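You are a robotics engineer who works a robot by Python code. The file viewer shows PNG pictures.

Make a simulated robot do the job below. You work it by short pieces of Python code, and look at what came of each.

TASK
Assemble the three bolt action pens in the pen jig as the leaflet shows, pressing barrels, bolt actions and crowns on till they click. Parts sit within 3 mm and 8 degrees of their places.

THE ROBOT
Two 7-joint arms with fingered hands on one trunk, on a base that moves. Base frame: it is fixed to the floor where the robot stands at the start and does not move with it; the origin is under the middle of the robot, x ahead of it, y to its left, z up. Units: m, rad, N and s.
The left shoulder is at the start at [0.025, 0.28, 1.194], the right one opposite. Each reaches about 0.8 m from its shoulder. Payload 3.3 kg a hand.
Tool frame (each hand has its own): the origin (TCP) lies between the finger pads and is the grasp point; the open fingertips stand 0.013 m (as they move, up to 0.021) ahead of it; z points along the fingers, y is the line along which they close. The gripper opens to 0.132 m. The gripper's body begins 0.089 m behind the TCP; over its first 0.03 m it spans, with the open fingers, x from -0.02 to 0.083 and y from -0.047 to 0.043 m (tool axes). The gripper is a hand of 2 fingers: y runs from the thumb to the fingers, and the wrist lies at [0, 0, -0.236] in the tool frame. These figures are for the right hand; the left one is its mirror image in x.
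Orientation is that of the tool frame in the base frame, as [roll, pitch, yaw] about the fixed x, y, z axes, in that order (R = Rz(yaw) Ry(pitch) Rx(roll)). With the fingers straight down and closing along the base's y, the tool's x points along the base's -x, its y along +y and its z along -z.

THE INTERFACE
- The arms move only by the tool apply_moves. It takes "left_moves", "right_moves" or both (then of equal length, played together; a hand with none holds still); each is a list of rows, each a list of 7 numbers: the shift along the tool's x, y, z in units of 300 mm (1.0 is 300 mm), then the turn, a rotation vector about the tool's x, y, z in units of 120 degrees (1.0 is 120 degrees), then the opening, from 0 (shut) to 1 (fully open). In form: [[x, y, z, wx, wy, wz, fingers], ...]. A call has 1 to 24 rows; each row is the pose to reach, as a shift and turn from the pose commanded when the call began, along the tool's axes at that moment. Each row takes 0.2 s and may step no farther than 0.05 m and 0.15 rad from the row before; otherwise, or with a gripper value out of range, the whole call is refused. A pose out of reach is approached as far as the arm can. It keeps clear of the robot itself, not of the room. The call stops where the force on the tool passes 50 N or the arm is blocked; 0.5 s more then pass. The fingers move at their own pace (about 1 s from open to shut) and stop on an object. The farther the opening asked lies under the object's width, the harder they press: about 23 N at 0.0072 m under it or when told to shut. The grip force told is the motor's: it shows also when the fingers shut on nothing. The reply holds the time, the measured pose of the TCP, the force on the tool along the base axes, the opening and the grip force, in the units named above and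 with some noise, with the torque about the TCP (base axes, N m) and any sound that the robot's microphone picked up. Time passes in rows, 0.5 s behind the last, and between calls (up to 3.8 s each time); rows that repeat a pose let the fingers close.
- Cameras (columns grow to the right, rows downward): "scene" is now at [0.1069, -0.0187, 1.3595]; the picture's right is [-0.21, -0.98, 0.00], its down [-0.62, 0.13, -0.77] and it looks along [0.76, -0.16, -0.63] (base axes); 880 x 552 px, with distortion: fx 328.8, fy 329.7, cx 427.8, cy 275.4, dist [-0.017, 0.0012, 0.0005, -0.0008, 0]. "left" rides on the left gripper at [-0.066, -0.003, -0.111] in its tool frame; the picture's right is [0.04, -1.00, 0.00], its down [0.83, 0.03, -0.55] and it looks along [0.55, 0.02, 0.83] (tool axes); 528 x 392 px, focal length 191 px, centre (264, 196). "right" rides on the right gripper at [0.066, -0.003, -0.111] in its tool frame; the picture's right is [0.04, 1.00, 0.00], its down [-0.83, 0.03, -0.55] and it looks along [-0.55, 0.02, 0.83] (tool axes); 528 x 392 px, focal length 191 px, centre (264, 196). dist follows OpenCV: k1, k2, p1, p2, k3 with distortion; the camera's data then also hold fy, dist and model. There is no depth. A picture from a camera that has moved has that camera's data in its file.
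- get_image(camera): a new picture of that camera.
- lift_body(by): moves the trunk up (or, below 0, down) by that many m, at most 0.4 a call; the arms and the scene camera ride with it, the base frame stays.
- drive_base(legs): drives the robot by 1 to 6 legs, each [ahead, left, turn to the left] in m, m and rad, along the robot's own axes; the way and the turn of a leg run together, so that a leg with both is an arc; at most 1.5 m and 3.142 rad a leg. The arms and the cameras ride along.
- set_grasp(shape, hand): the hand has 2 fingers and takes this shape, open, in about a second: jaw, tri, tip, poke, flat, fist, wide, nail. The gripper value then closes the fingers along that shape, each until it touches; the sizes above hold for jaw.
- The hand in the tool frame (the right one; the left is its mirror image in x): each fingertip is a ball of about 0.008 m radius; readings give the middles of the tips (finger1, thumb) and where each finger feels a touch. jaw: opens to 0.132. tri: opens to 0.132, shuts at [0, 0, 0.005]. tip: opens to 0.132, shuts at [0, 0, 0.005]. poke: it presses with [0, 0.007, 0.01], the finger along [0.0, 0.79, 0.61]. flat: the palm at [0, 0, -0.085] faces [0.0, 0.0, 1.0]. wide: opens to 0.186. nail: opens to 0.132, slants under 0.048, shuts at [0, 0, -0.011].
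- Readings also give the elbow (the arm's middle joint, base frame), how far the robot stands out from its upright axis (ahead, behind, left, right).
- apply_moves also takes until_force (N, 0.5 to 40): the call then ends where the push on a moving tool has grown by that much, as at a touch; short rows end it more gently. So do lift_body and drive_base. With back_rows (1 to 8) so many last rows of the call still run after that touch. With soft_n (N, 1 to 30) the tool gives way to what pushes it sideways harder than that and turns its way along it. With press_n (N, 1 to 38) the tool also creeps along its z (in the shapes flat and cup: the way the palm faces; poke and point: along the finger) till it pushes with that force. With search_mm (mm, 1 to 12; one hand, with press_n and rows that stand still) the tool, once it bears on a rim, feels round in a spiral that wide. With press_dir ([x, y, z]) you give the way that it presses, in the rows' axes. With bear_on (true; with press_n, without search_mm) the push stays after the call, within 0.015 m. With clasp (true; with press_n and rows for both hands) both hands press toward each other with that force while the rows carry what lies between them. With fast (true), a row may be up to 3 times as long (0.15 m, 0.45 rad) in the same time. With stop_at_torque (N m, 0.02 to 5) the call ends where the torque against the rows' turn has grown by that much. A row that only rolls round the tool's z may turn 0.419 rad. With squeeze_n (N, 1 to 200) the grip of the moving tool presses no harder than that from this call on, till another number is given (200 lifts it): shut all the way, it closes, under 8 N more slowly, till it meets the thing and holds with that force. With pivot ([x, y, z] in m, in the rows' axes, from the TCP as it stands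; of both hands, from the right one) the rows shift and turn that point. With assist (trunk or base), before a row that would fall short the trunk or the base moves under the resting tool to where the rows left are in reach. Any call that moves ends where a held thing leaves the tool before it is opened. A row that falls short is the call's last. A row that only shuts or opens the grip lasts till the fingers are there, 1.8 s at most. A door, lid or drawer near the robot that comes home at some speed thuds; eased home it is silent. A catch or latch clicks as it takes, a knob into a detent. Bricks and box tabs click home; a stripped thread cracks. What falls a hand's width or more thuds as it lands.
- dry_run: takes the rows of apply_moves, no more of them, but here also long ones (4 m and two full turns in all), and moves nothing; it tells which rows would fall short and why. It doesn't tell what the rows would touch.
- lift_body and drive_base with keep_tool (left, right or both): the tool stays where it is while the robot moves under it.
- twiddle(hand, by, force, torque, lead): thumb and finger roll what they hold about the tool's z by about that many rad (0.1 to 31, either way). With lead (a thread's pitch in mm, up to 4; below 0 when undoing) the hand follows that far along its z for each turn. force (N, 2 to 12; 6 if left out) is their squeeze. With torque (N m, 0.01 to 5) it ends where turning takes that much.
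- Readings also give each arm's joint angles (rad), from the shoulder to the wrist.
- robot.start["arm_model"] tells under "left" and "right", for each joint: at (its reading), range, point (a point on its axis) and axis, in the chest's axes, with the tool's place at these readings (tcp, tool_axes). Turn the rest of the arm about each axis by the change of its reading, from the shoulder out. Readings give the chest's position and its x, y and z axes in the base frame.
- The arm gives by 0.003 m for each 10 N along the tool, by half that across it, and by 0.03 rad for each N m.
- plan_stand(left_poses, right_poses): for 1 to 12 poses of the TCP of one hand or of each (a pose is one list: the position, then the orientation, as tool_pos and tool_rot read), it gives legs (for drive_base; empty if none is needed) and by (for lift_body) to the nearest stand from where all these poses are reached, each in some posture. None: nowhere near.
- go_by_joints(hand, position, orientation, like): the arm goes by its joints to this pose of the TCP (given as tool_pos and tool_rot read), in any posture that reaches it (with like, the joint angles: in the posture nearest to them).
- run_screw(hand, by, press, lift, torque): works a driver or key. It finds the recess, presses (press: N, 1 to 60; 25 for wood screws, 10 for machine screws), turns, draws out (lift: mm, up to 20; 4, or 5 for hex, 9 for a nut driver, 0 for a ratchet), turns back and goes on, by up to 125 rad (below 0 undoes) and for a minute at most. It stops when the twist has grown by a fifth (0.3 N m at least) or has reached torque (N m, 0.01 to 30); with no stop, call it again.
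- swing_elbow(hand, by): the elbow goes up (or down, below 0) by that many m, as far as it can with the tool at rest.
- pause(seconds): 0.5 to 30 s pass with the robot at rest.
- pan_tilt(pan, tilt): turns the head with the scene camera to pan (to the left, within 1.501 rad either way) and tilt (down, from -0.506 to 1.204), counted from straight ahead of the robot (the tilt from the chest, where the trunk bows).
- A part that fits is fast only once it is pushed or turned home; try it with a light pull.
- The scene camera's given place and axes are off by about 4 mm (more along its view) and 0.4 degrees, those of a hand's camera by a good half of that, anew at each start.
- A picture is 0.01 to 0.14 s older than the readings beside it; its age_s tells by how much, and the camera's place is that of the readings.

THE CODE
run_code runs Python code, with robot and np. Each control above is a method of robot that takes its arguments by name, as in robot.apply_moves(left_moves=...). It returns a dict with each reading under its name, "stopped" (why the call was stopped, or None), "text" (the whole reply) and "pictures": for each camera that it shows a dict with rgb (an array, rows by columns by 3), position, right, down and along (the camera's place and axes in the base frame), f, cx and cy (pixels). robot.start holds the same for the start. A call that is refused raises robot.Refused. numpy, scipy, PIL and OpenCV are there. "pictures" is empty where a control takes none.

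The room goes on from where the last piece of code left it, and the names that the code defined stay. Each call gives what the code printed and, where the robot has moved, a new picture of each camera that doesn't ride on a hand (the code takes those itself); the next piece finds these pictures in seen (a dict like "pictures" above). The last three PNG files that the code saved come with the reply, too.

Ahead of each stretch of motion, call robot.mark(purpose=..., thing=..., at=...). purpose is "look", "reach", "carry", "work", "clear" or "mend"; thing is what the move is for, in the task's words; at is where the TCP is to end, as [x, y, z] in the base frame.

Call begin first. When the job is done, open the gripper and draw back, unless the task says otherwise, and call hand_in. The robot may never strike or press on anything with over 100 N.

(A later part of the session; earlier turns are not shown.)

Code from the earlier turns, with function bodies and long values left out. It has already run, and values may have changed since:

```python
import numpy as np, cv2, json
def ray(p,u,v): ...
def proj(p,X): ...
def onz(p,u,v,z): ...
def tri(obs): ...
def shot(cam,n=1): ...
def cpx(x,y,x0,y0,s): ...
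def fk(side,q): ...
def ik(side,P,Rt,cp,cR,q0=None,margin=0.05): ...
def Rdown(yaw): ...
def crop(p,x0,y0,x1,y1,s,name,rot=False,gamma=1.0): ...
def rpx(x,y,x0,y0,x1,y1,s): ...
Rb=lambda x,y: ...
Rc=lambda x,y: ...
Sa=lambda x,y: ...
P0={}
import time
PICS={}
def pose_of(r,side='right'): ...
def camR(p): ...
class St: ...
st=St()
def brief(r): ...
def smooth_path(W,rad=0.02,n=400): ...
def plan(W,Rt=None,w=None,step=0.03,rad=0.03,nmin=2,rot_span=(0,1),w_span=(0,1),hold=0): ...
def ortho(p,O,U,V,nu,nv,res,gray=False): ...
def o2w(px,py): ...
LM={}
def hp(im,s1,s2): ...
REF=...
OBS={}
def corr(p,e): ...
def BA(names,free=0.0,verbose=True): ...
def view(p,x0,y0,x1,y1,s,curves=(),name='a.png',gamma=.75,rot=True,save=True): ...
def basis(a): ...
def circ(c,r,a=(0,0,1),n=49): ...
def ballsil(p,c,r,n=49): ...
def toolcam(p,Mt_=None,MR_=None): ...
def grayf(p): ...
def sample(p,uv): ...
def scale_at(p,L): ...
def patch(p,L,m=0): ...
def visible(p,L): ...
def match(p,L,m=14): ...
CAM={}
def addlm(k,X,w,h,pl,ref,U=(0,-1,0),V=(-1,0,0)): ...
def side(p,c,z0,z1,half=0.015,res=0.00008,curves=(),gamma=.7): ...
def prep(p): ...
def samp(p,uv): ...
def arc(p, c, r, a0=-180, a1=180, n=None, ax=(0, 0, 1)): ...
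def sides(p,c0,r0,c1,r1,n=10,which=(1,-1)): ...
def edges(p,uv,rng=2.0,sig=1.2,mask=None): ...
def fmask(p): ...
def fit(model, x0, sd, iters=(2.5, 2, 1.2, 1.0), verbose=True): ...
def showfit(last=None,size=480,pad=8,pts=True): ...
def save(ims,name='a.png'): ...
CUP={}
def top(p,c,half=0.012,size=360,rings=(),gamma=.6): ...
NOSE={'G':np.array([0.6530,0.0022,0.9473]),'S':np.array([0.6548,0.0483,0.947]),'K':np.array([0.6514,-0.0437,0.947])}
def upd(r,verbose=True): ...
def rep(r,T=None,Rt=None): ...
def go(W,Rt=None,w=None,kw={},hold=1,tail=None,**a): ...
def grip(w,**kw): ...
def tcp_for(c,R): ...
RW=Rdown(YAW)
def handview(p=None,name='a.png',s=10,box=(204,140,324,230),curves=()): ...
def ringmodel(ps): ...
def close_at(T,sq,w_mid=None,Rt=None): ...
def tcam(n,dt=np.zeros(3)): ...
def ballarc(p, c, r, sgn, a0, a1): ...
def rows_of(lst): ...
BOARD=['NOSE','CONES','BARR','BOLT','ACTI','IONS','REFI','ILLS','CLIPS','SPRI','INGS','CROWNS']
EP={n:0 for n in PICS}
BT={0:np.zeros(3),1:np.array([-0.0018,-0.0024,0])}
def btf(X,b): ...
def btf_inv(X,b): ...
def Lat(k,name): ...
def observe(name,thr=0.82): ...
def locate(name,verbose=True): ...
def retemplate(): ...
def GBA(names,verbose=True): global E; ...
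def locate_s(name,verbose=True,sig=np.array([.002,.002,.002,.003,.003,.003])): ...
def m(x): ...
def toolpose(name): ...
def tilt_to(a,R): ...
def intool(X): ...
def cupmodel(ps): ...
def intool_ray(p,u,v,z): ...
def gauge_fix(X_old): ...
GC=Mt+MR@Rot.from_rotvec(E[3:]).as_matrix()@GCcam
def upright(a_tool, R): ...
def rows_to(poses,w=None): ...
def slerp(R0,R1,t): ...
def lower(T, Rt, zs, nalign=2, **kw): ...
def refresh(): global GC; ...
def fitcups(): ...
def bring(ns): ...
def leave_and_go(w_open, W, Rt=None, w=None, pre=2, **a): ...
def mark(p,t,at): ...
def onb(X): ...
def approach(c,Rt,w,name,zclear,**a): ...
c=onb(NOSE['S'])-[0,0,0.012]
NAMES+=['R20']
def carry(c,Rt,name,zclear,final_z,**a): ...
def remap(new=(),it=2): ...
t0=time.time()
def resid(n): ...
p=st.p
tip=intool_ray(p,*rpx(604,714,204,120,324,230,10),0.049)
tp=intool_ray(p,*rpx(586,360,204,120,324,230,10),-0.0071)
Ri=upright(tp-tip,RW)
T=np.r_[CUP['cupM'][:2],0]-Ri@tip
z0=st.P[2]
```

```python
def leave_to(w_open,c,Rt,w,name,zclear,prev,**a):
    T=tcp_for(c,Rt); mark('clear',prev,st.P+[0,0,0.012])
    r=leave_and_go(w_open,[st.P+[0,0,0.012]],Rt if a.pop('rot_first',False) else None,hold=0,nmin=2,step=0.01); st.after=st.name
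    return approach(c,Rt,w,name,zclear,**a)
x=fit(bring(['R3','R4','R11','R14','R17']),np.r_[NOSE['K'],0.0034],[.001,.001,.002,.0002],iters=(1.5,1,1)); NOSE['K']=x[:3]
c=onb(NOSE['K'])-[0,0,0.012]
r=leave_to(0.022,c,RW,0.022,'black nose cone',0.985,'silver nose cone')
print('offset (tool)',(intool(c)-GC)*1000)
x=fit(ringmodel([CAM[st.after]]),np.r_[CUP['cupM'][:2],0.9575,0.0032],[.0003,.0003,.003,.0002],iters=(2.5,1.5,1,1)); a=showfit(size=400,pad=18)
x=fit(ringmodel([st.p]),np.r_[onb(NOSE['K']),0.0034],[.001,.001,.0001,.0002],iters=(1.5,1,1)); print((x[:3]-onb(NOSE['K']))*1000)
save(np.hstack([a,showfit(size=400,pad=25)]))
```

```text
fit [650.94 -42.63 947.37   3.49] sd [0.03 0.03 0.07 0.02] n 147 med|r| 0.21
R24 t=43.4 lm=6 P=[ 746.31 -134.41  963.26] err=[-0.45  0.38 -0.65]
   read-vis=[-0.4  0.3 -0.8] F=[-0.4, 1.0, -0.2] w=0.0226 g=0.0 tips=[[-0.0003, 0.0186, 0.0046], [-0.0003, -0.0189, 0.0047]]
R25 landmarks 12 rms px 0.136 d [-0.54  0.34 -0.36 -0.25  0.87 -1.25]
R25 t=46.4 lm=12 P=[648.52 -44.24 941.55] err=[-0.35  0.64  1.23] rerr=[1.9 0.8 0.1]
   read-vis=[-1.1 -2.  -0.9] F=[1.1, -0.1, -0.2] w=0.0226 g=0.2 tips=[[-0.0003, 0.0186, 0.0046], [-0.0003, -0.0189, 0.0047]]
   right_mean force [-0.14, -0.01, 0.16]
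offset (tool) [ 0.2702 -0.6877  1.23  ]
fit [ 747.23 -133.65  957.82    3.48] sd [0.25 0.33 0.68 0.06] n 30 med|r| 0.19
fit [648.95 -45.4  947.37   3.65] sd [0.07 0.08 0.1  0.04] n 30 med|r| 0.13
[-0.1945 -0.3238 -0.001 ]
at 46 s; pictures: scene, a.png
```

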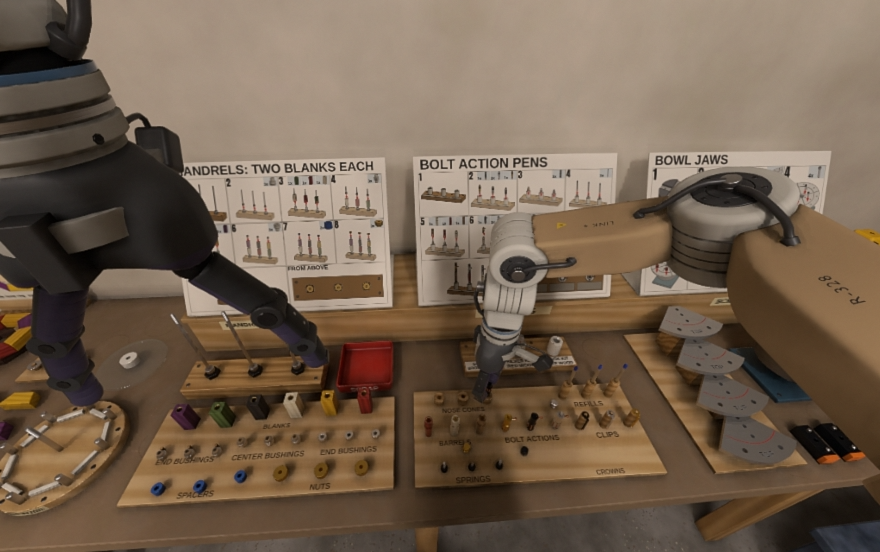

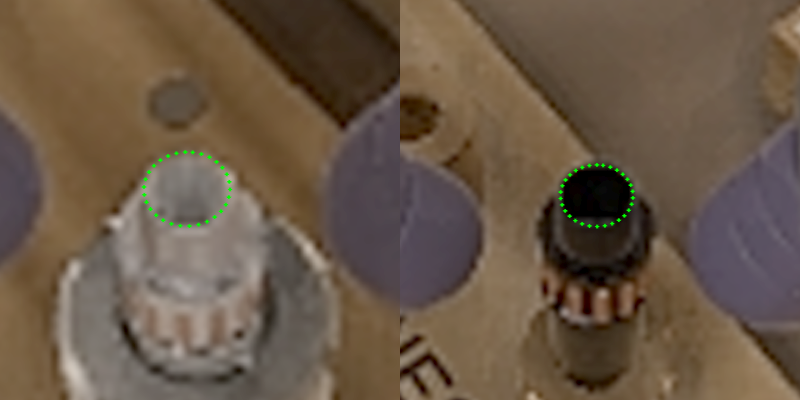

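```python
r=close_at(tcp_for(c+[0,-0.0002,0],st.R),4)
assert 'right_touch' in r and r['right_gripper_force']>2
r=carry([*CUP['cupR'][:2],0.986],RW,'black nose cone',1.012,0.95)
handview(box=(204,120,324,230),s=10); view(st.p,0,0,528,392,2,name='b.png')
```

```text
R26 landmarks 12 rms px 0.187 d [-1.39 -0.32  0.2  -0.06 -0.43 -0.09]
R26 t=47.9 lm=12 P=[649.14 -45.97 939.9 ] err=[ 0.26 -0.88 -0.41] rerr=[-0.   0.2 -0.3]
   read-vis=[-0.8 -1.3 -1.7] F=[0.7, -0.7, 0.1] w=0.0083 g=4.4 tips=[[0.0003, 0.0133, 0.0055], [0.0007, -0.0115, 0.0048]]
   right_mean force [0.12, 0.19, -0.01]
   right_touch [[-0.0006, 0.0077, 0.0048], [0.001, -0.0052, 0.0053]]
R27 landmarks 8 rms px 0.152 d [-0.41 -0.66  0.02 -0.28 -1.43 -1.6 ]
R27 t=51.9 lm=8 P=[ 746.93 -214.6   989.49] err=[ 0.63 -1.19 -1.45] rerr=[ 2.9 -5.7 -1.3]
   read-vis=[-0.7  0.3 -1.1] F=[0.0, -0.4, 0.3] w=0.0076 g=4.2 tips=[[0.0003, 0.0133, 0.0055], [0.0007, -0.0115, 0.0048]]
   right_mean force [0.11, 0.04, -0.5]
   right_touch [[-0.0008, 0.0067, 0.0043], [0.001, -0.0045, 0.0047]]
at 52 s; pictures: scene, a.png, b.png
```

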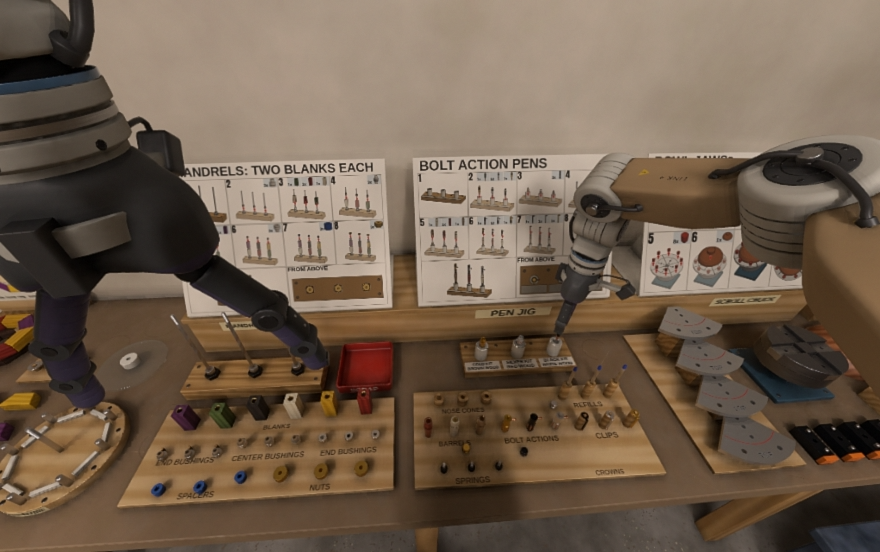

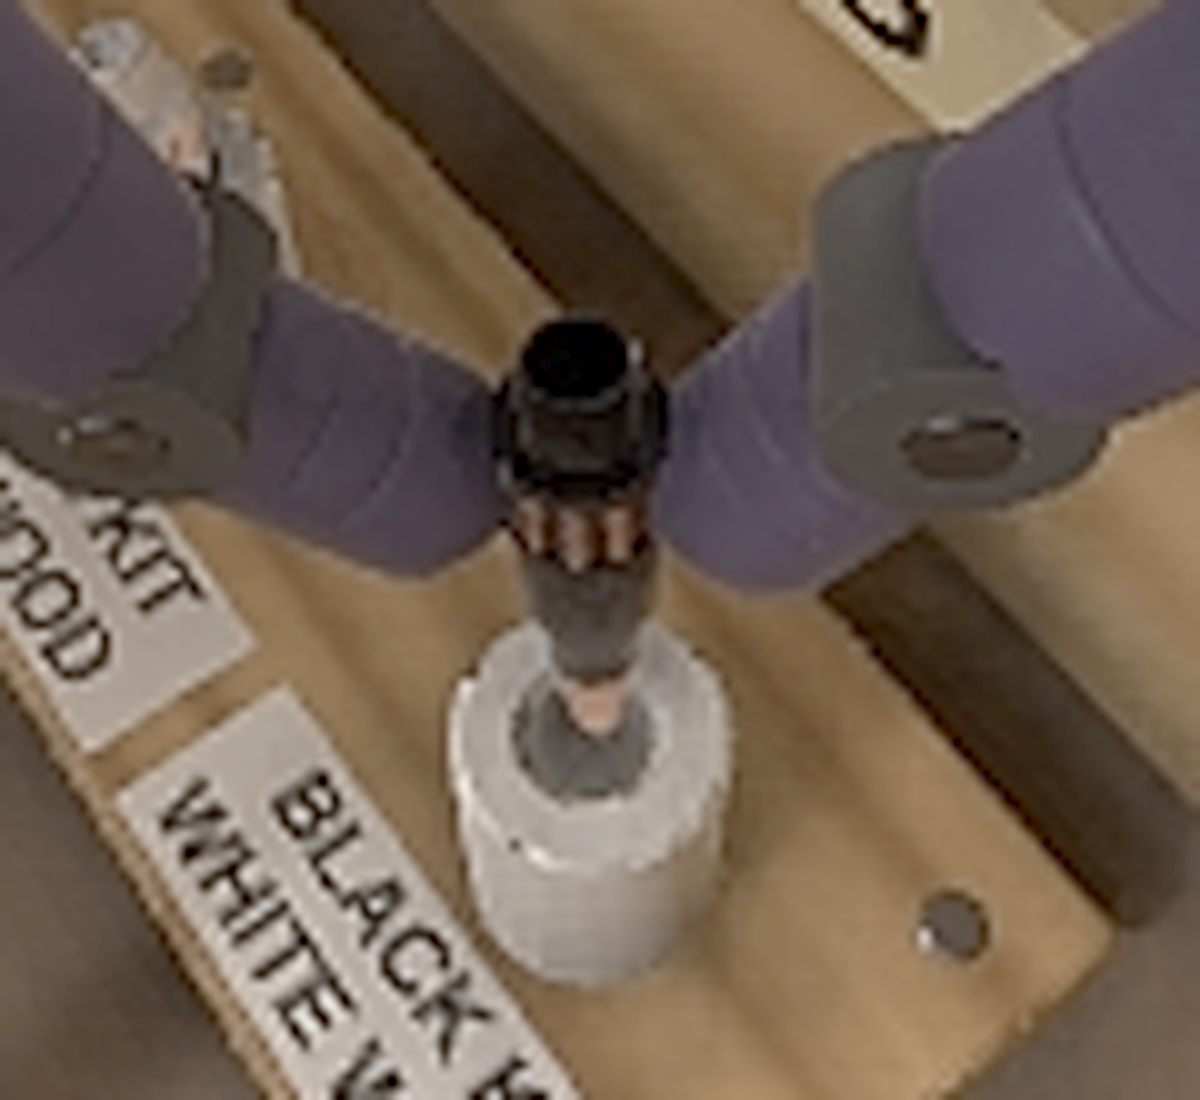

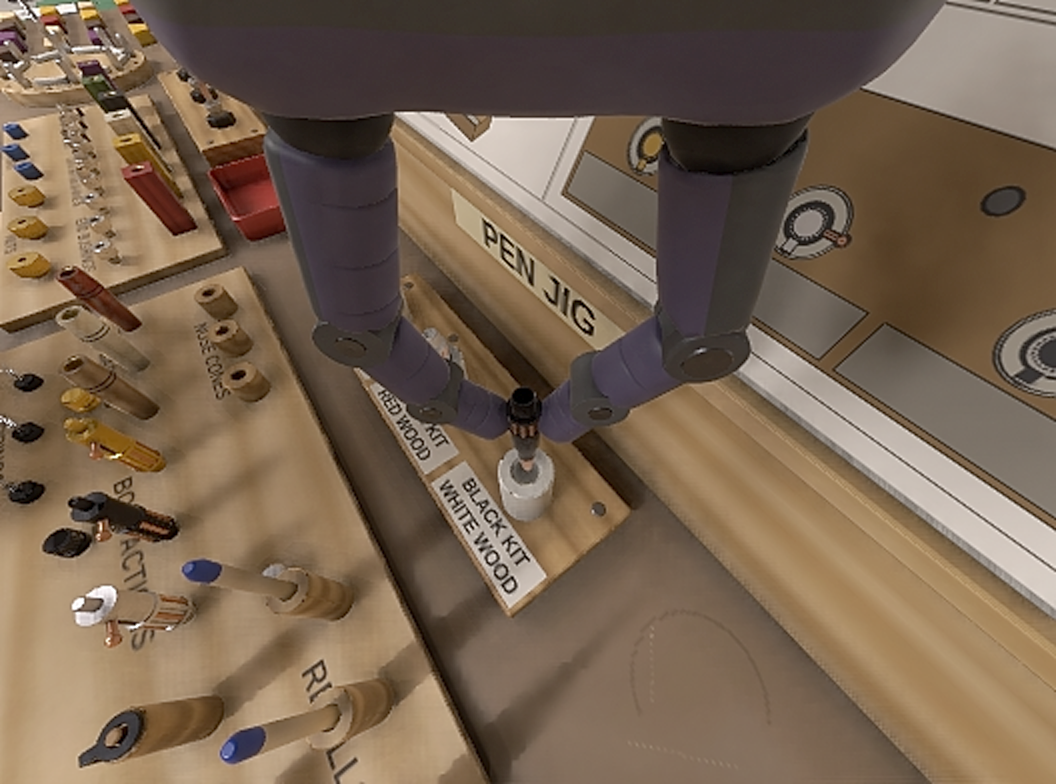

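```python
def reref(k,name):
    REF[k]=name
    q=Lat(k,name); m=match(CAM[name],q); LM[k]['T']=patch(CAM[name],q,10); LM[k]['sc']=scale_at(CAM[name],q)
for k in ('jKa','jKb'): reref(k,'R27')
addlm('scr4',onz(CAM['R27'],*rpx(952,927,204,120,324,230,10),0.9),0.014,0.014,3,'R27')
addlm('scr1',onz(CAM['R4'],*rpx(40,50,0,50,170,200,7),0.9),0.012,0.012,3,'R4')
remap(['R24','R25','R27'])
def fitcups():
  for k,ns in (('cupL',['R1','R2','R4','R11','R13','R14']),('cupM',['R1','R2','R4','R13','R17','R18']),('cupR',['R1','R2','R3','R22','R23'])):
    CUP[k]=fit(cupmodel([CAM[n] for n in ns]),CUP[k],[.003,.003,.003,.002])
locate('R23'); fitcups()
p=st.p
tip=intool_ray(p,*rpx(596,716,204,120,324,230,10),0.049); tp=intool_ray(p,*rpx(576,358,204,120,324,230,10),-0.0074)
Ri=upright(tp-tip,RW); T=np.r_[CUP['cupR'][:2],0]-Ri@tip; print(tip,tp,T)
z0=st.P[2]
r=lower(T,Ri,[z0-.002,z0-.005,z0-.009,z0-.014,z0-.019,z0-.024,z0-.028,z0-.031,z0-.034]+list(np.arange(z0-.036,0.949,-0.0012)),until_force=2)
handview(box=(204,120,324,230),s=6)
Vl=np.array([0.8183-0.9644,0,0.9906-1.2545]); Vl/=np.linalg.norm(Vl); Ul=np.array([-0.005,-1,0]); Ol=np.array([0.8183,0.0736,0.9906])
save([ortho(CAM[n],Ol+Ul*0.27-Vl*0.055,Ul,Vl,1200,500,0.00022) for n in ('R27','R22')],'b.png')
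```

```text
E [ 0.01 -0.1  -0.2  -2.43  3.11 -0.1 ] rms 0.062 z0 0.89072 z1 0.90045 dsd [0.46 0.58 0.77 0.74 0.64 1.28] BT {0: array([0., 0., 0.]), 1: array([-1.83, -2.48,  0.17])}
map shift jig [-0.26  0.09  0.36] board [-0.11  0.22  0.4 ]
R23 landmarks 7 rms px 0.1 d [-0.46 -1.09  1.5   0.02  1.85  0.44]
fit [748.31 -53.96 935.52  12.95] sd [0.07 0.02 0.09 0.03] n 264 med|r| 0.1
fit [ 747.31 -133.81  935.37   12.94] sd [0.04 0.03 0.1  0.02] n 242 med|r| 0.1
fit [ 746.07 -213.65  935.62   12.85] sd [0.06 0.04 0.15 0.03] n 199 med|r| 0.11
[0.0004 0.0003 0.049 ] [-0.0009  0.0015 -0.0074] [ 0.7466 -0.2151  0.049 ]
R28 t=54.8 lm=7 P=[ 746.76 -213.85  951.2 ] err=[0.18 1.21 1.43] rerr=[-4.7  4.3 -0.5]
   read-vis=[-1.7  0.4 -1.3] F=[0.9, -1.6, 1.9] w=0.0078 g=4.5 tips=[[0.0003, 0.0133, 0.0055], [0.0007, -0.0115, 0.0048]]
   right_touch [[-0.0007, 0.0072, 0.0046], [0.001, -0.0055, 0.0056]]
at 55 s; pictures: scene, a.png, b.png
```

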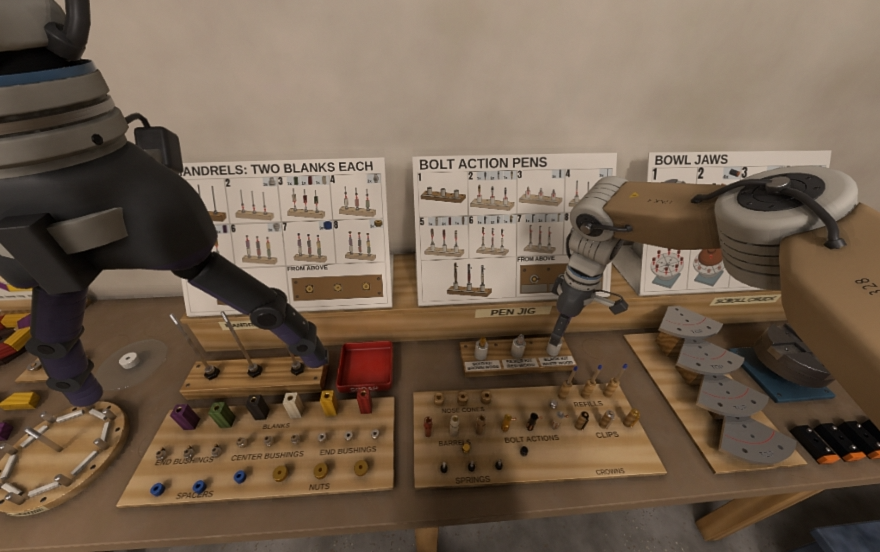

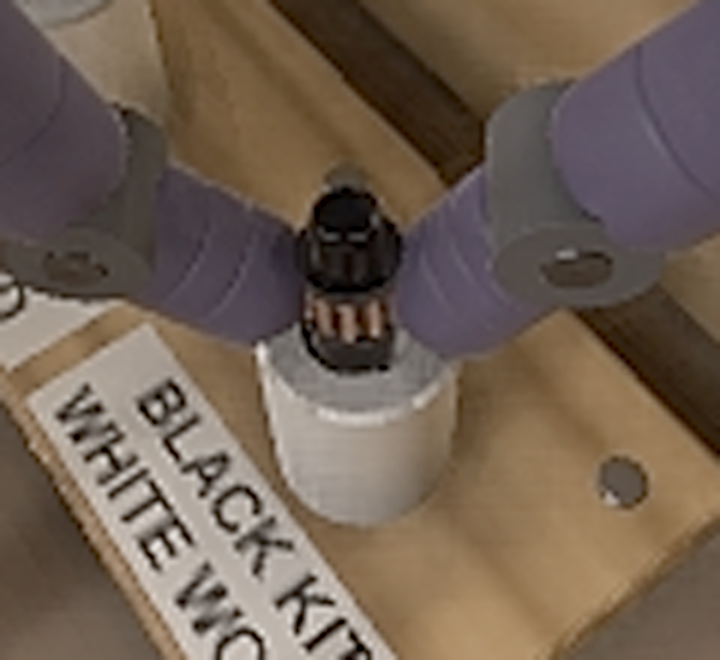

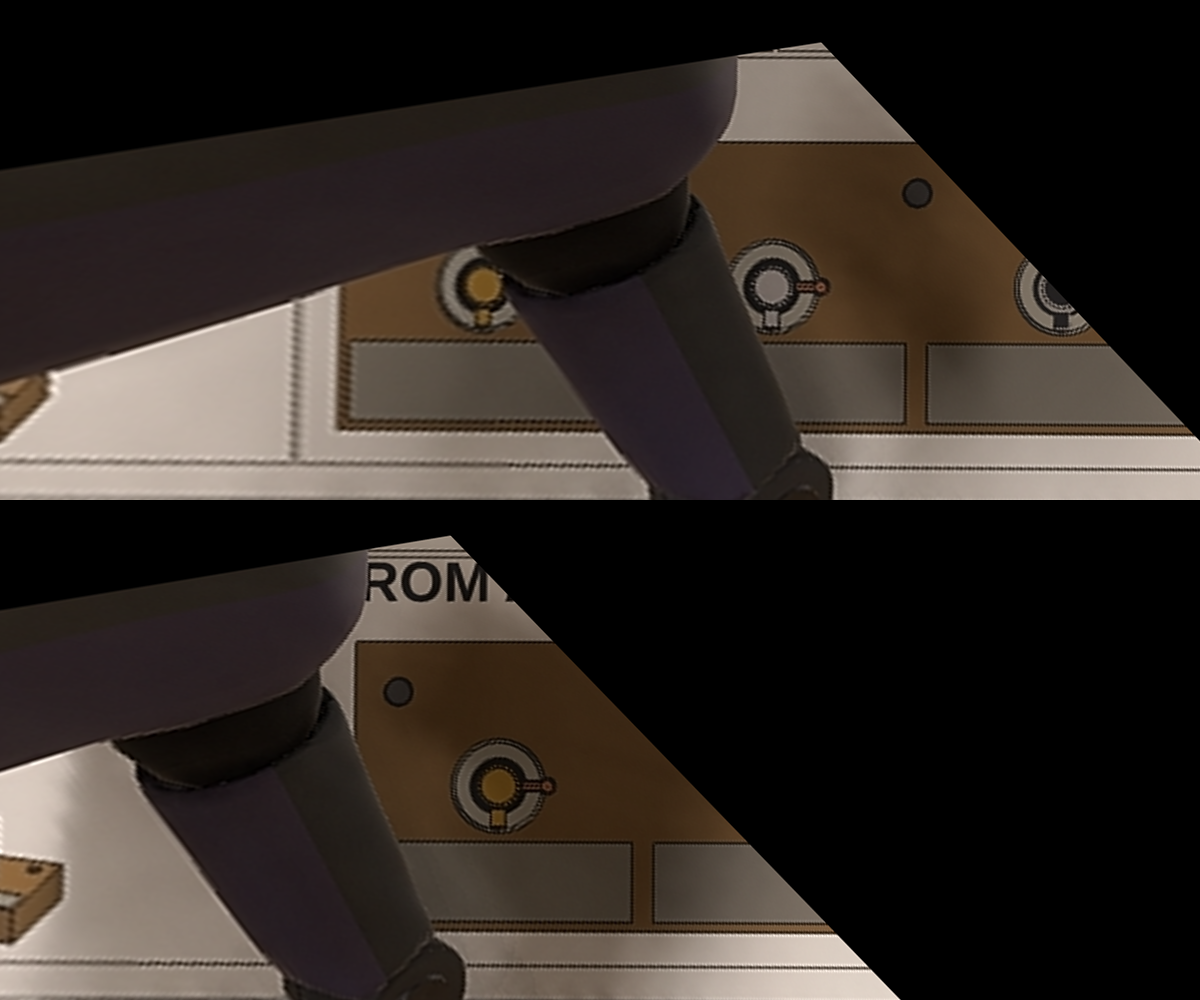

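```python
def bside(n,X,z0,z1,**a): return side(CAM[n],btf(X,BT[EP[n]]),z0,z1,**a)
SP={1:P0['sp1']+[0,0.0013,0.001],2:P0['sp2']+[0,0.0013,0.001],3:P0['sp3']+[0,0.0013,0.001]}
def inview(n,X):
    uv=proj(CAM[n],btf(X,BT[EP[n]]))[0]; return 5<uv[0]<523 and 5<uv[1]<387
print({k:[n for n in CAM if n[0]=='R' and inview(n,X)] for k,X in SP.items()})
save([np.hstack([bside(n,SP[2],0.882,0.93,half=0.012,res=0.0001) for n in ('R4','R11','R20','R25','R17','R22')]),np.hstack([bside(n,SP[3],0.882,0.93,half=0.012,res=0.0001) for n in ('R4','R3','R25','R17','R22','R27')])])
```

```text
{1: ['R1', 'R2', 'R4', 'R11', 'R12', 'R13', 'R14', 'R15', 'R16', 'R20', 'R21', 'R25', 'R26'], 2: ['R1', 'R2', 'R4', 'R11', 'R12', 'R13', 'R14', 'R15', 'R16', 'R25', 'R26'], 3: ['R1', 'R2', 'R25', 'R26']}
at 55 s; pictures: a.png
```

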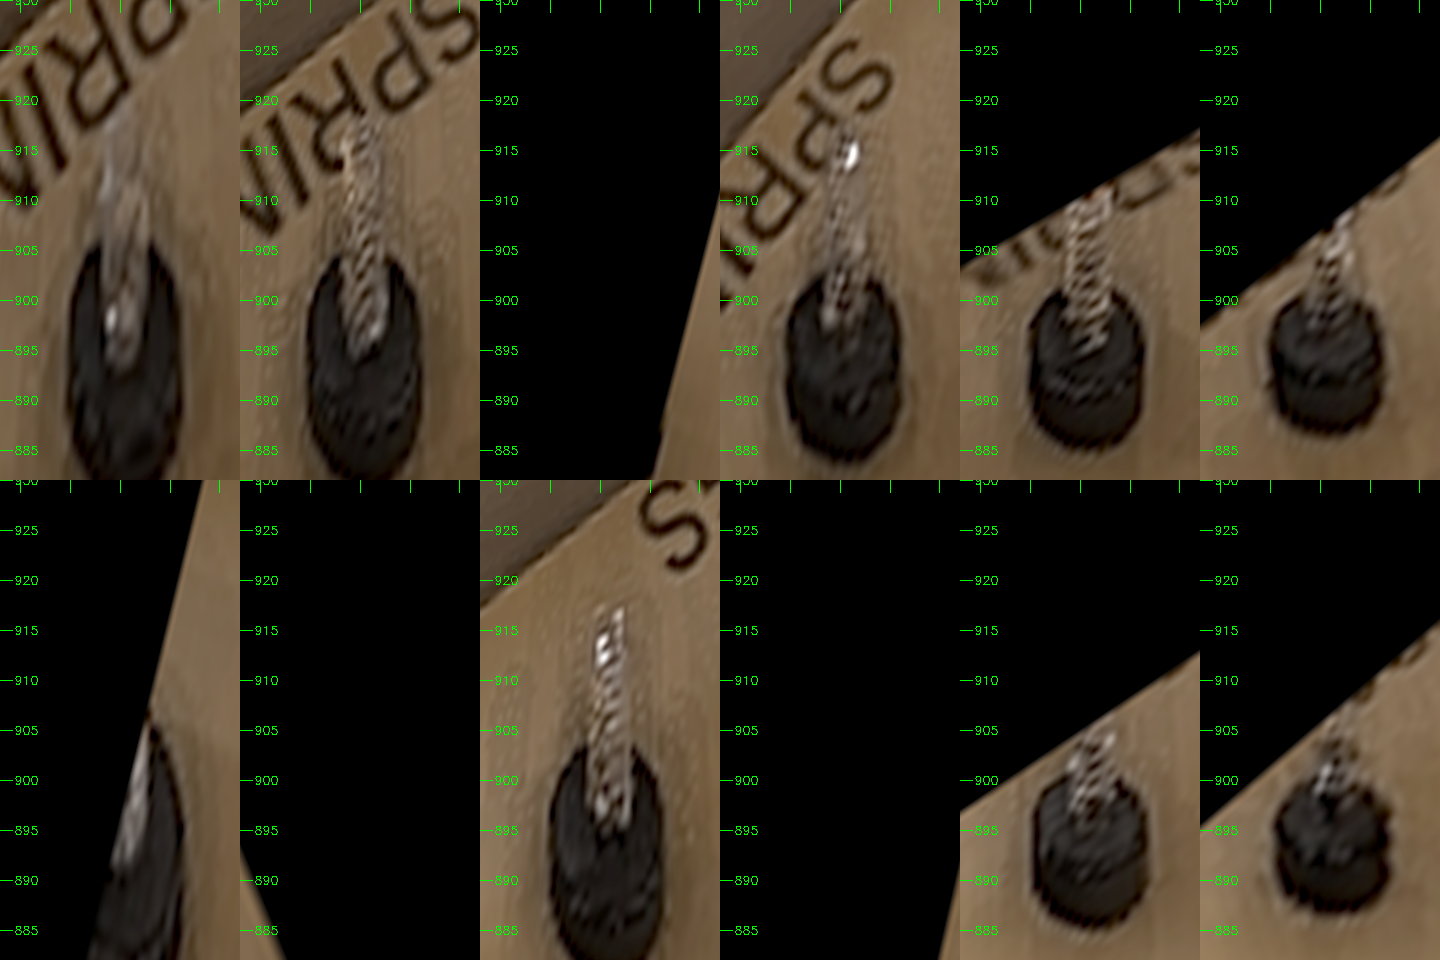

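```python
ZB=0.8906
def bcyl(ns,zb=ZB,top_arc=((95,265),),bottom=True,side_=True):
    def m(x):
        out=[]
        for n in ns:
            p=CAM[n]; c=btf(x[:3],BT[EP[n]]); b=np.r_[c[:2],zb]
            out+=[(p,arc(p,c,x[3],a0,a1)) for a0,a1 in top_arc]
            if bottom: out+=[(p,arc(p,b,x[3],-80,80,12))]
            if side_: out+=[(p,s) for s in sides(p,b,x[3],c,x[3],max(3,int((c[2]-zb)/0.004)))]
        return out
    return m
for n in ('R11','R20','R25','R26'): 
    if n not in NAMES: locate(n,False)
HS={}; ims=[]
for k,ns in ((1,['R4','R11','R20','R17','R25']),(2,['R4','R11','R25','R17','R22']),(3,['R1','R25','R17','R22','R27'])):
    HS[k]=fit(bcyl(ns,top_arc=((95,140),(220,265))),np.r_[SP[k][:2],0.897,0.0058],[.002,.002,.002,.001]); ims.append(showfit(size=280,pad=14))
save(ims)
```

```text
fit [533.83  53.35 895.66   5.82] sd [0.04 0.05 0.15 0.03] n 130 med|r| 0.1
fit [532.44   7.35 895.83   5.83] sd [0.05 0.04 0.15 0.03] n 130 med|r| 0.1
fit [531.13 -38.62 896.32   5.73] sd [0.05 0.06 0.15 0.04] n 104 med|r| 0.12
at 55 s; pictures: a.png
```

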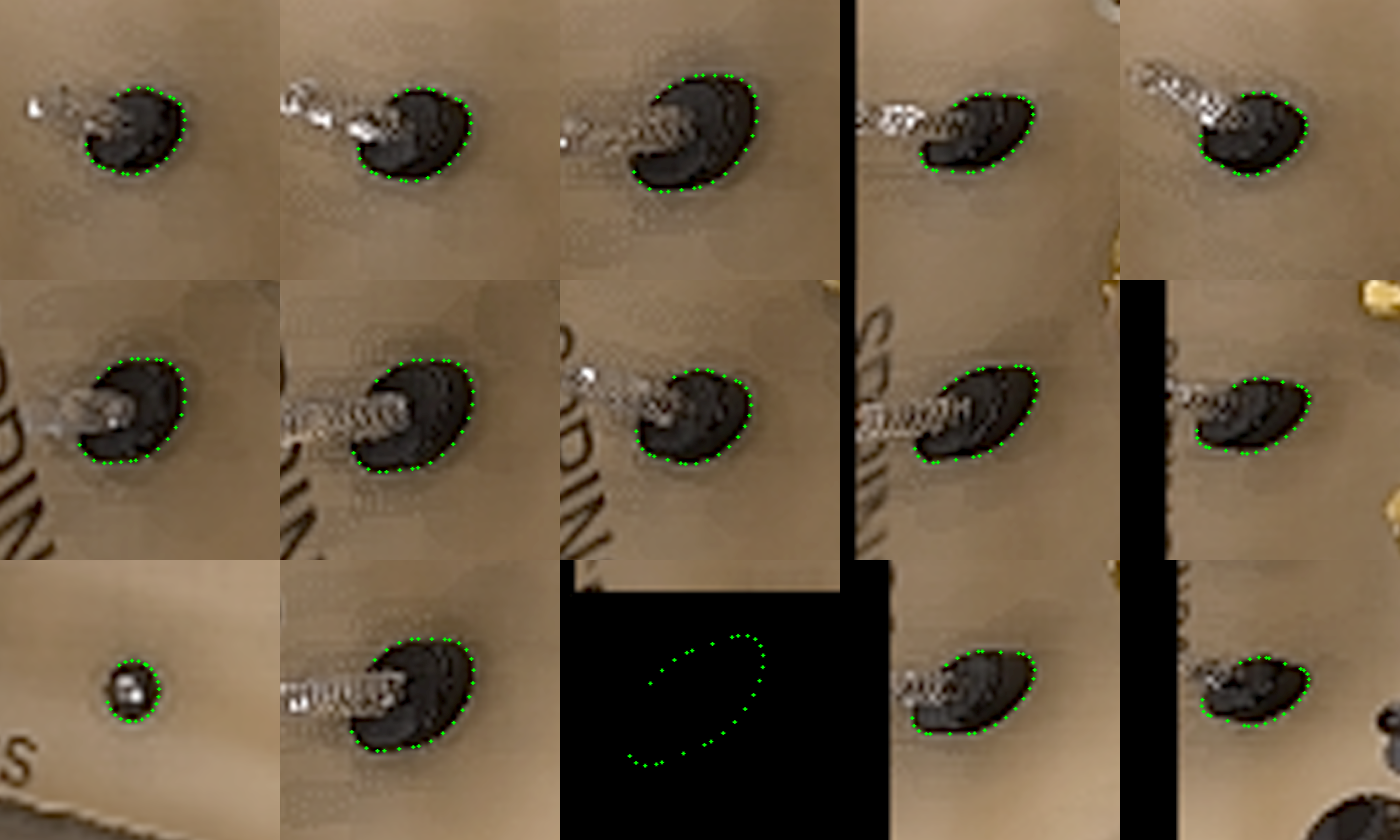

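```python
RS=Rdown(np.radians(20))
c=onb(np.r_[HS[1][:2],0.9105])
r=leave_to(0.020,c,RS,0.014,'spring',0.988,'black nose cone',step=0.035,rad=0.04)
print('offset (tool)',(intool(c)-GC)*1000)
x=fit(ringmodel([CAM[st.after]]),np.r_[CUP['cupR'][:2],0.9575,0.0034],[.0003,.0003,.003,.0002],iters=(2.5,1.5,1,1)); save(showfit(size=400,pad=18),'b.png')
def axisdots(p,xy,zs,col=(0,255,0)): return (proj(p,[[xy[0],xy[1],z] for z in zs]),col,'dots')
handview(curves=[axisdots(st.p,c,np.arange(0.896,0.9201,0.004))],box=(224,160,304,220),s=14)
```

```text
R29 landmarks 9 rms px 0.212 d [-0.18  0.95  1.01  1.6  -3.44  1.64]
R29 t=56.3 lm=9 P=[ 745.82 -213.48  963.71] err=[-0.94  0.38  0.51]
   read-vis=[-0.2  0.4 -1.3] F=[0.1, 0.2, -0.6] w=0.0190 g=0.1 tips=[[0.0002, 0.0184, 0.005], [0.0, -0.0189, 0.0053]]
R30 landmarks 8 rms px 0.186 d [-0.    0.98  0.38  1.89  1.66 -1.08]
R30 t=60.7 lm=8 P=[530.63  50.12 916.5 ] err=[-1.18 -1.08  1.07] rerr=[0.6 0.8 5.4]
   read-vis=[ 0.1 -0.4 -2.6] F=[-0.5, 0.5, 0.3] w=0.0146 g=0.0 tips=[[0.0001, 0.0154, 0.0052], [0.0, -0.0159, 0.0056]]
   right_mean force [-0.06, 0.26, -0.2]
offset (tool) [-1.4796  0.5952  1.0737]
fit [ 745.72 -213.49  957.77    3.76] sd [0.25 0.33 0.7  0.05] n 29 med|r| 0.1
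at 61 s; pictures: scene, b.png, a.png
```

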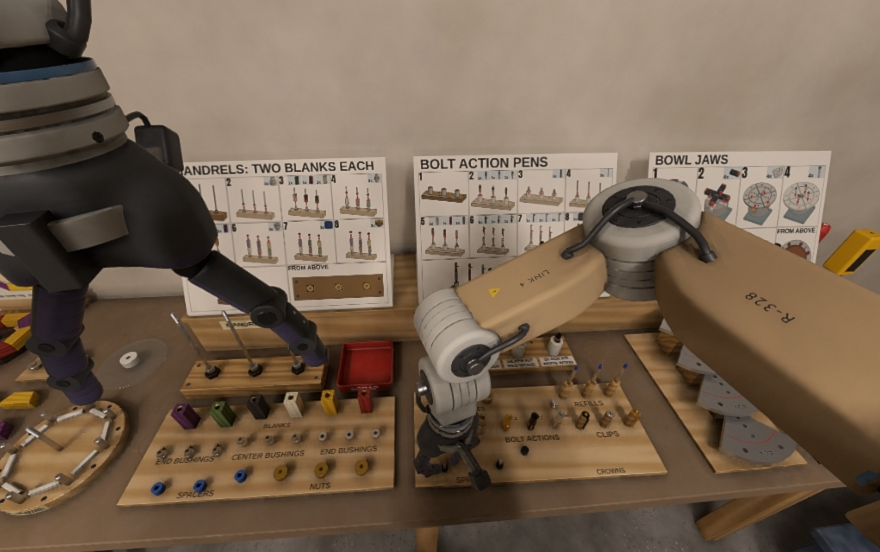

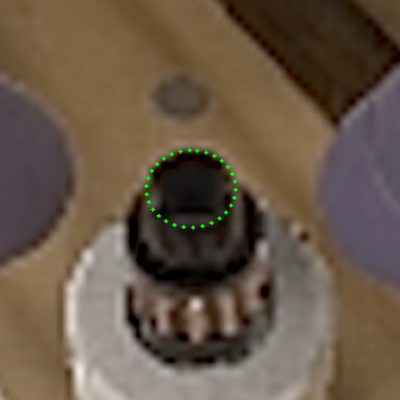

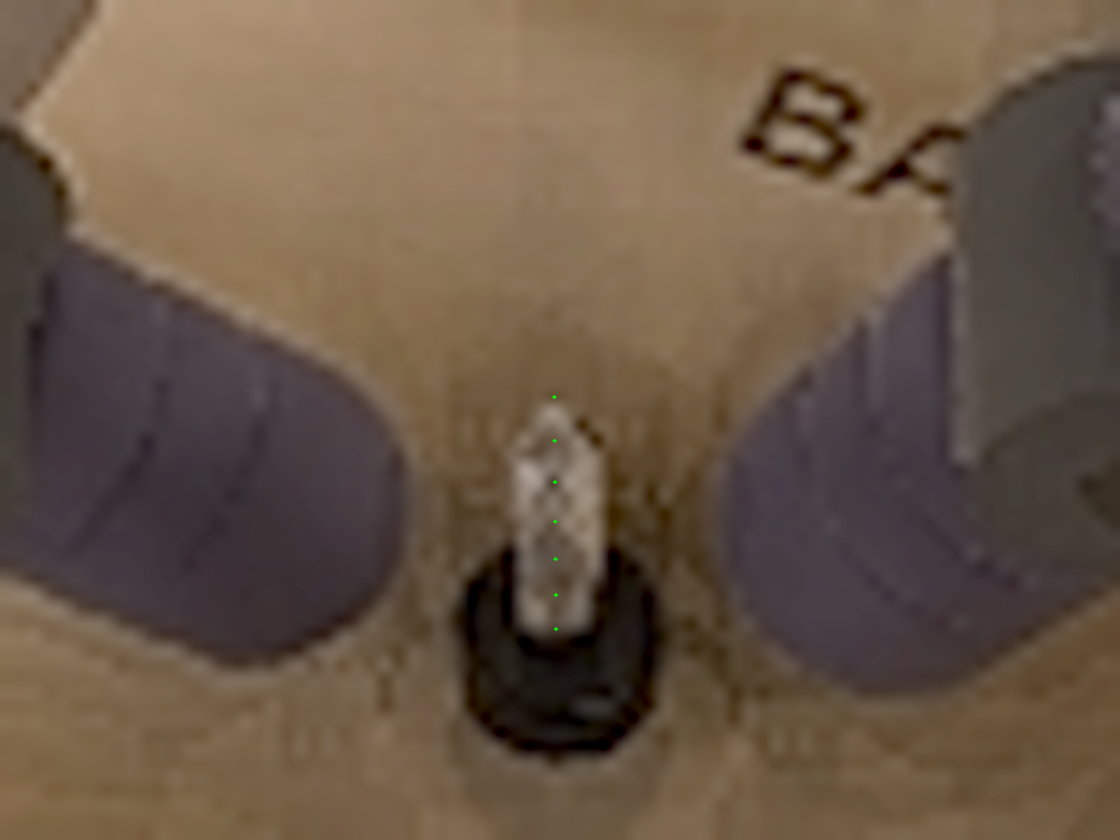

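```python
print(resid('R30'))
def close_at(T,sq,w_end=0.0,w_mid=None,Rt=None,n=2):
    Rt=st.R if Rt is None else Rt
    wm=st.w if w_mid is None else w_mid
    rows=rows_to([(T,Rt)]*n,wm)+rows_to([(T,Rt)],w_end)
    r=robot.apply_moves(right_moves=rows,squeeze_n=sq); st.w=w_end; upd(r); rep(r,np.array(T),Rt); return r
p=st.p
x=fit(lambda x:[(p,arc(p,[x[0],x[1],ZB],0.0058,-85,85,14))]+[(p,s) for s in sides(p,[x[0],x[1],ZB],0.0058,[x[0],x[1],0.896],0.0058,4)],c[:2],[.001,.001]); print((x-c[:2])*1000)
c=np.r_[x,0.911]
r=close_at(tcp_for(c,st.R),3,w_end=0.0015)
handview(curves=[axisdots(st.p,c,np.arange(0.896,0.9201,0.004))],box=(224,160,304,220),s=14)
```

```text
{'BOLT': [-0.1, -0.07], 'SPRI': [0.09, -0.25], 'INGS': [-0.08, 0.26], 'END': [0.3, -0.14], 'NUTS': [-0.17, 0.29], 'jGb': [0.16, 0.05], 'jSa': [0.23, 0.06], 'scr2': [-0.29, -0.08]}
fit [532.39  50.82] sd [0.08 0.07] n 22 med|r| 0.11
[ 0.4111 -0.0507]
R31 landmarks 9 rms px 0.172 d [ 0.86  0.4  -1.    0.48  0.62 -1.54]
R31 t=62.3 lm=9 P=[531.95  50.81 916.05] err=[-0.28 -0.33  0.12] rerr=[ 0.2 -0.2  0.9]
   read-vis=[-1.2  0.2 -1.4] F=[0.2, 0.7, -0.1] w=0.0002 g=3.2 tips=[[-0.0003, 0.0085, 0.0046], [0.0004, -0.0092, 0.0047]]
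   right_mean force [-0.09, -0.05, 0.11]
   right_touch [[-0.0001, 0.0023, 0.0053], [0.0001, -0.0025, 0.0049]]
at 62 s; pictures: scene, a.png
```

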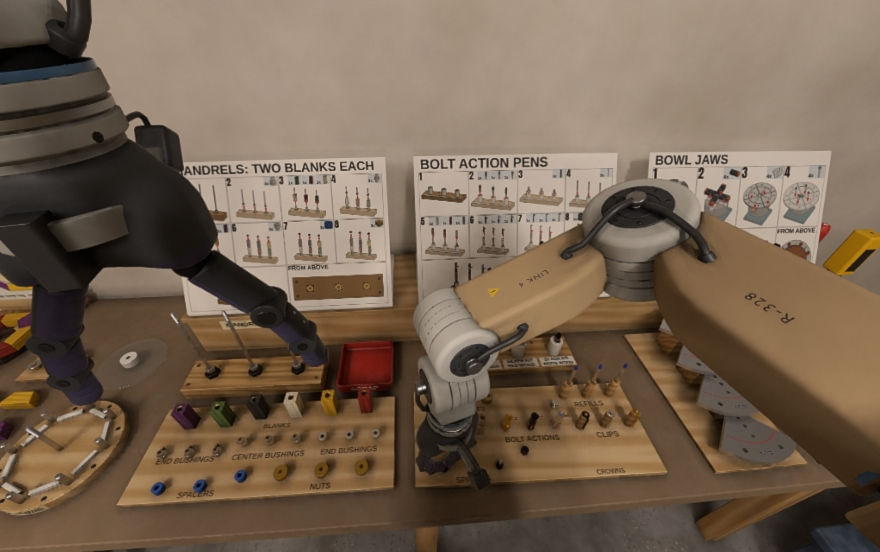

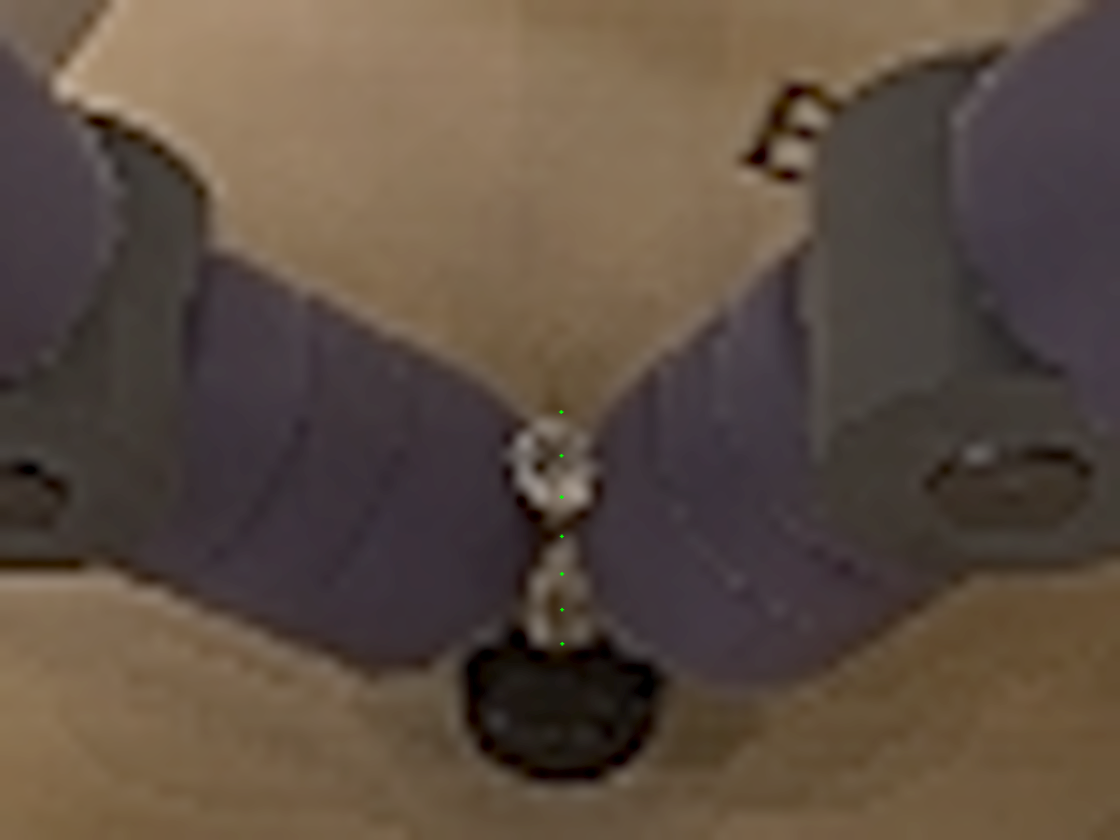

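```python
CT={k:np.r_[CUP[k][:2],0.9575] for k in CUP}
r=carry([*CUP['cupL'][:2],0.987],RS,'spring',1.003,0.97,step=0.028)
handview(box=(224,160,304,230),s=14); view(st.p,0,0,528,392,2,name='b.png')
```

```text
R32 t=66.5 lm=12 P=[748.75 -52.93 990.76] err=[ 0.61  0.7  -1.17] rerr=[ 2.  -0.5 -2.1]
   read-vis=[-0.  -1.2 -1.9] F=[0.2, 0.5, 0.5] w=0.0004 g=3.1 tips=[[0.0003, 0.0083, 0.0036], [0.0001, -0.0077, 0.0049]]
   right_mean force [0.0, -0.08, 0.03]
   right_touch [[0.0003, 0.0023, 0.0051], [0.0006, -0.0007, 0.0045]]
at 67 s; pictures: scene, a.png, b.png
```

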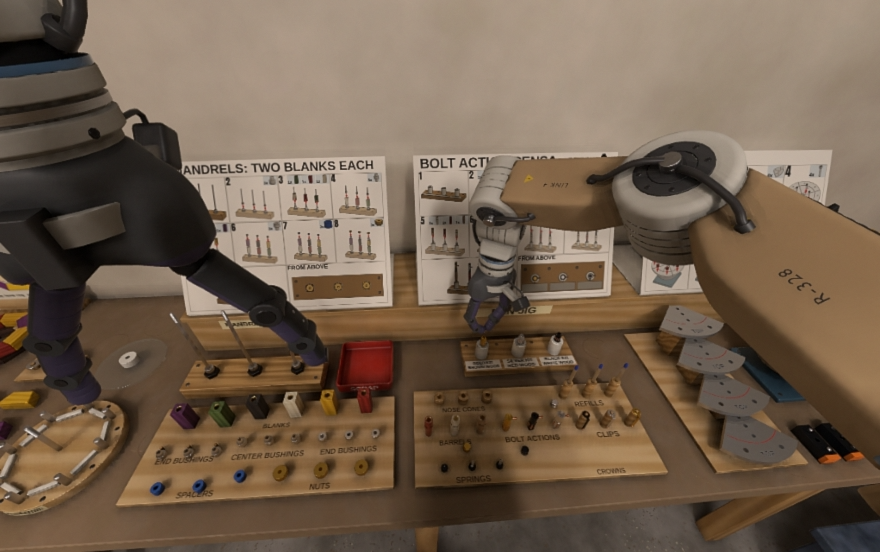

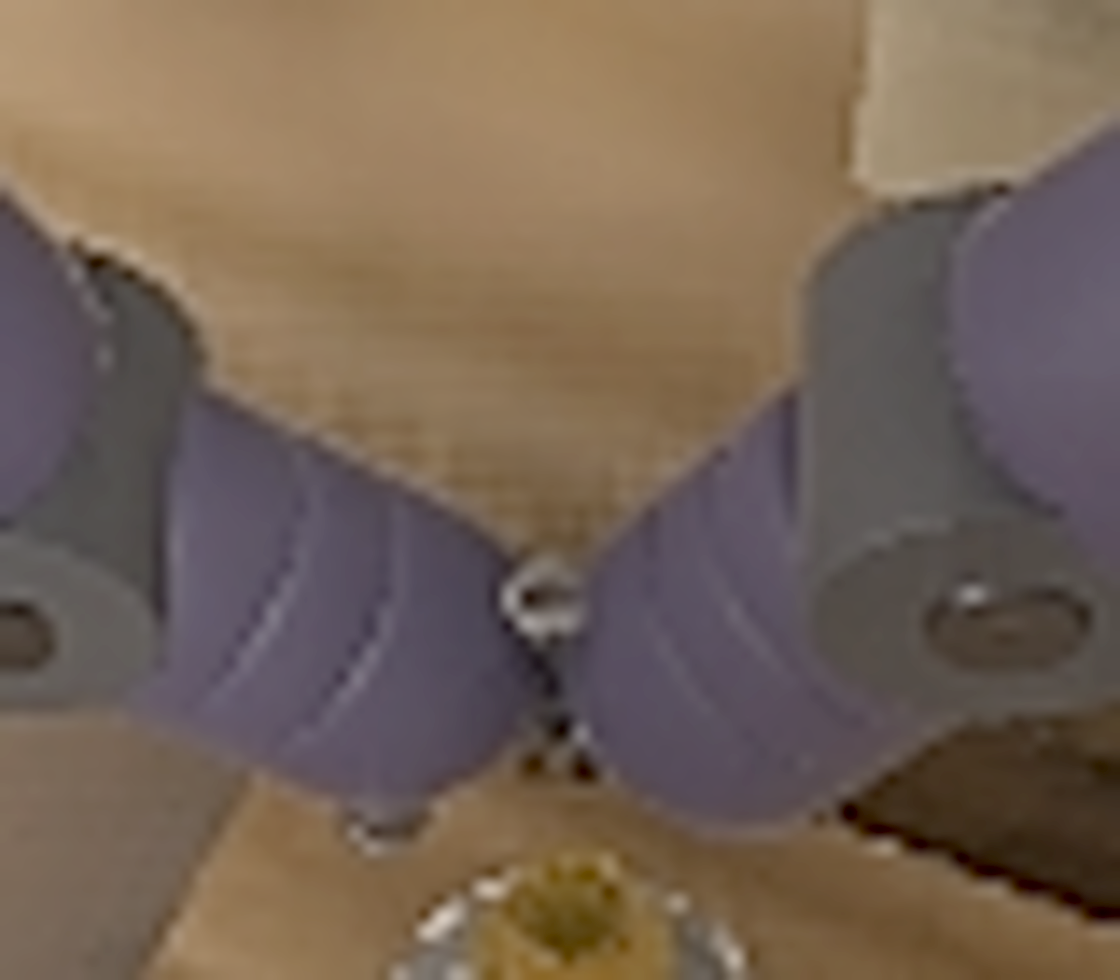

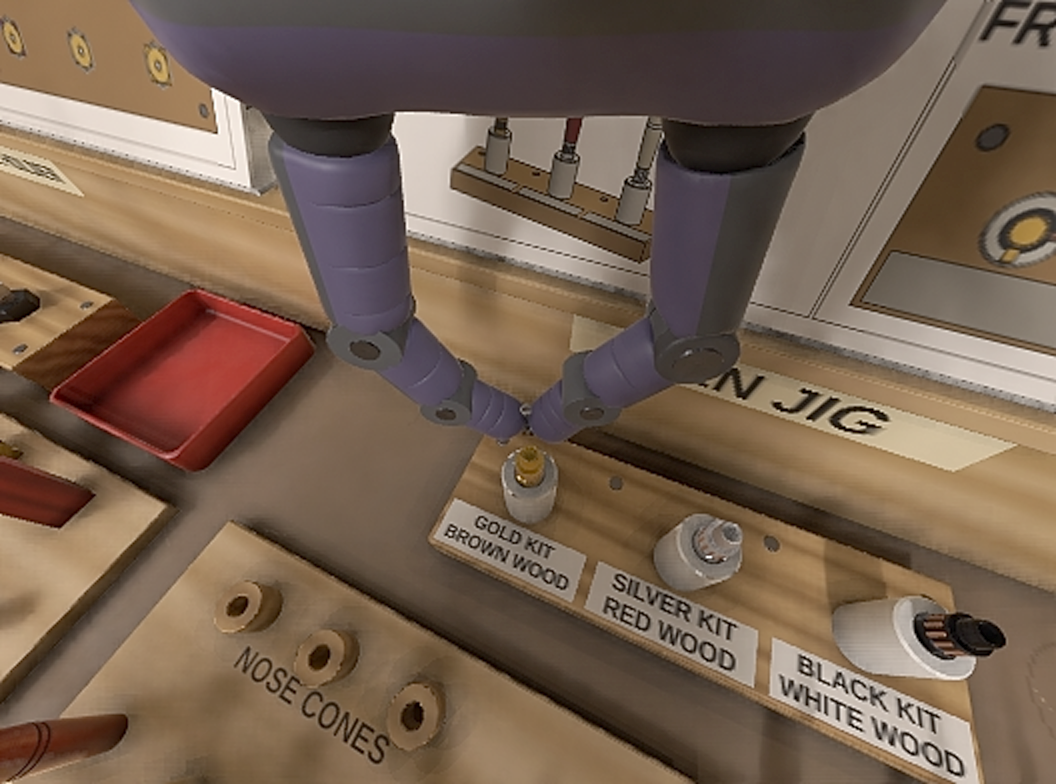

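```python
remap(['R30','R32'],it=1); fitcups()
PICS['S32']=shot('scene',6); locate_s('S32')
def wring(ns):
    return ringmodel([CAM[n] for n in ns])
ims=[]
for k,ns in (('cupL',['R19','R25','R32']),('cupM',['R24','R25','R32']),('cupR',['R29','R32'])):
    x=fit(wring(ns),np.r_[CUP[k][:2],0.9575,0.0033],[.001,.001,.002,.0003],iters=(2,1.5,1,1)); CT[k]=x[:3]; ims.append(showfit(size=260))
def toolcurve(c,r): return (proj(st.p,circ(st.P+st.R@np.array(c),r,st.R[:,2],25)),(0,255,0),'dots')
a=view(st.p,249,165,279,200,22,[toolcurve([0,0,0.0002],0.0022),toolcurve([0,0,0.018],0.0022)],save=False,gamma=.55)
b=view(st.p,249,165,279,200,22,save=False,gamma=.55)
save(np.hstack([a,b]),'b.png'); save(ims)
view(CAM['S32'],430,450,510,480,14,name='c.png',rot=False,gamma=.6)
```

```text
E [ 0.4  -0.05 -0.24 -1.72  2.92 -0.26] rms 0.069 z0 0.89066 z1 0.9005 dsd [0.47 0.55 0.76 0.68 0.71 1.23] BT {0: array([0., 0., 0.]), 1: array([-1.88, -2.43,  0.05])}
map shift jig [-0.35  0.09  0.05] board [-0.35  0.03 -0.06]
fit [747.98 -53.88 935.54  12.95] sd [0.07 0.02 0.09 0.03] n 264 med|r| 0.1
fit [ 746.97 -133.75  935.38   12.95] sd [0.04 0.03 0.11 0.02] n 242 med|r| 0.11
fit [ 745.89 -213.59  935.62   12.85] sd [0.06 0.04 0.15 0.03] n 200 med|r| 0.11
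S32 25 rms 0.165 [-0.95  1.23  0.08  2.43 -0.71 -0.22]
fit [747.92 -53.77 957.01   3.04] sd [0.14 0.14 0.36 0.04] n 60 med|r| 0.13
fit [ 747.09 -133.66  957.47    3.52] sd [0.06 0.04 0.07 0.03] n 90 med|r| 0.2
fit [ 746.01 -213.14  957.14    3.66] sd [0.05 0.05 0.06 0.03] n 60 med|r| 0.11
at 67 s; pictures: b.png, a.png, c.png
```

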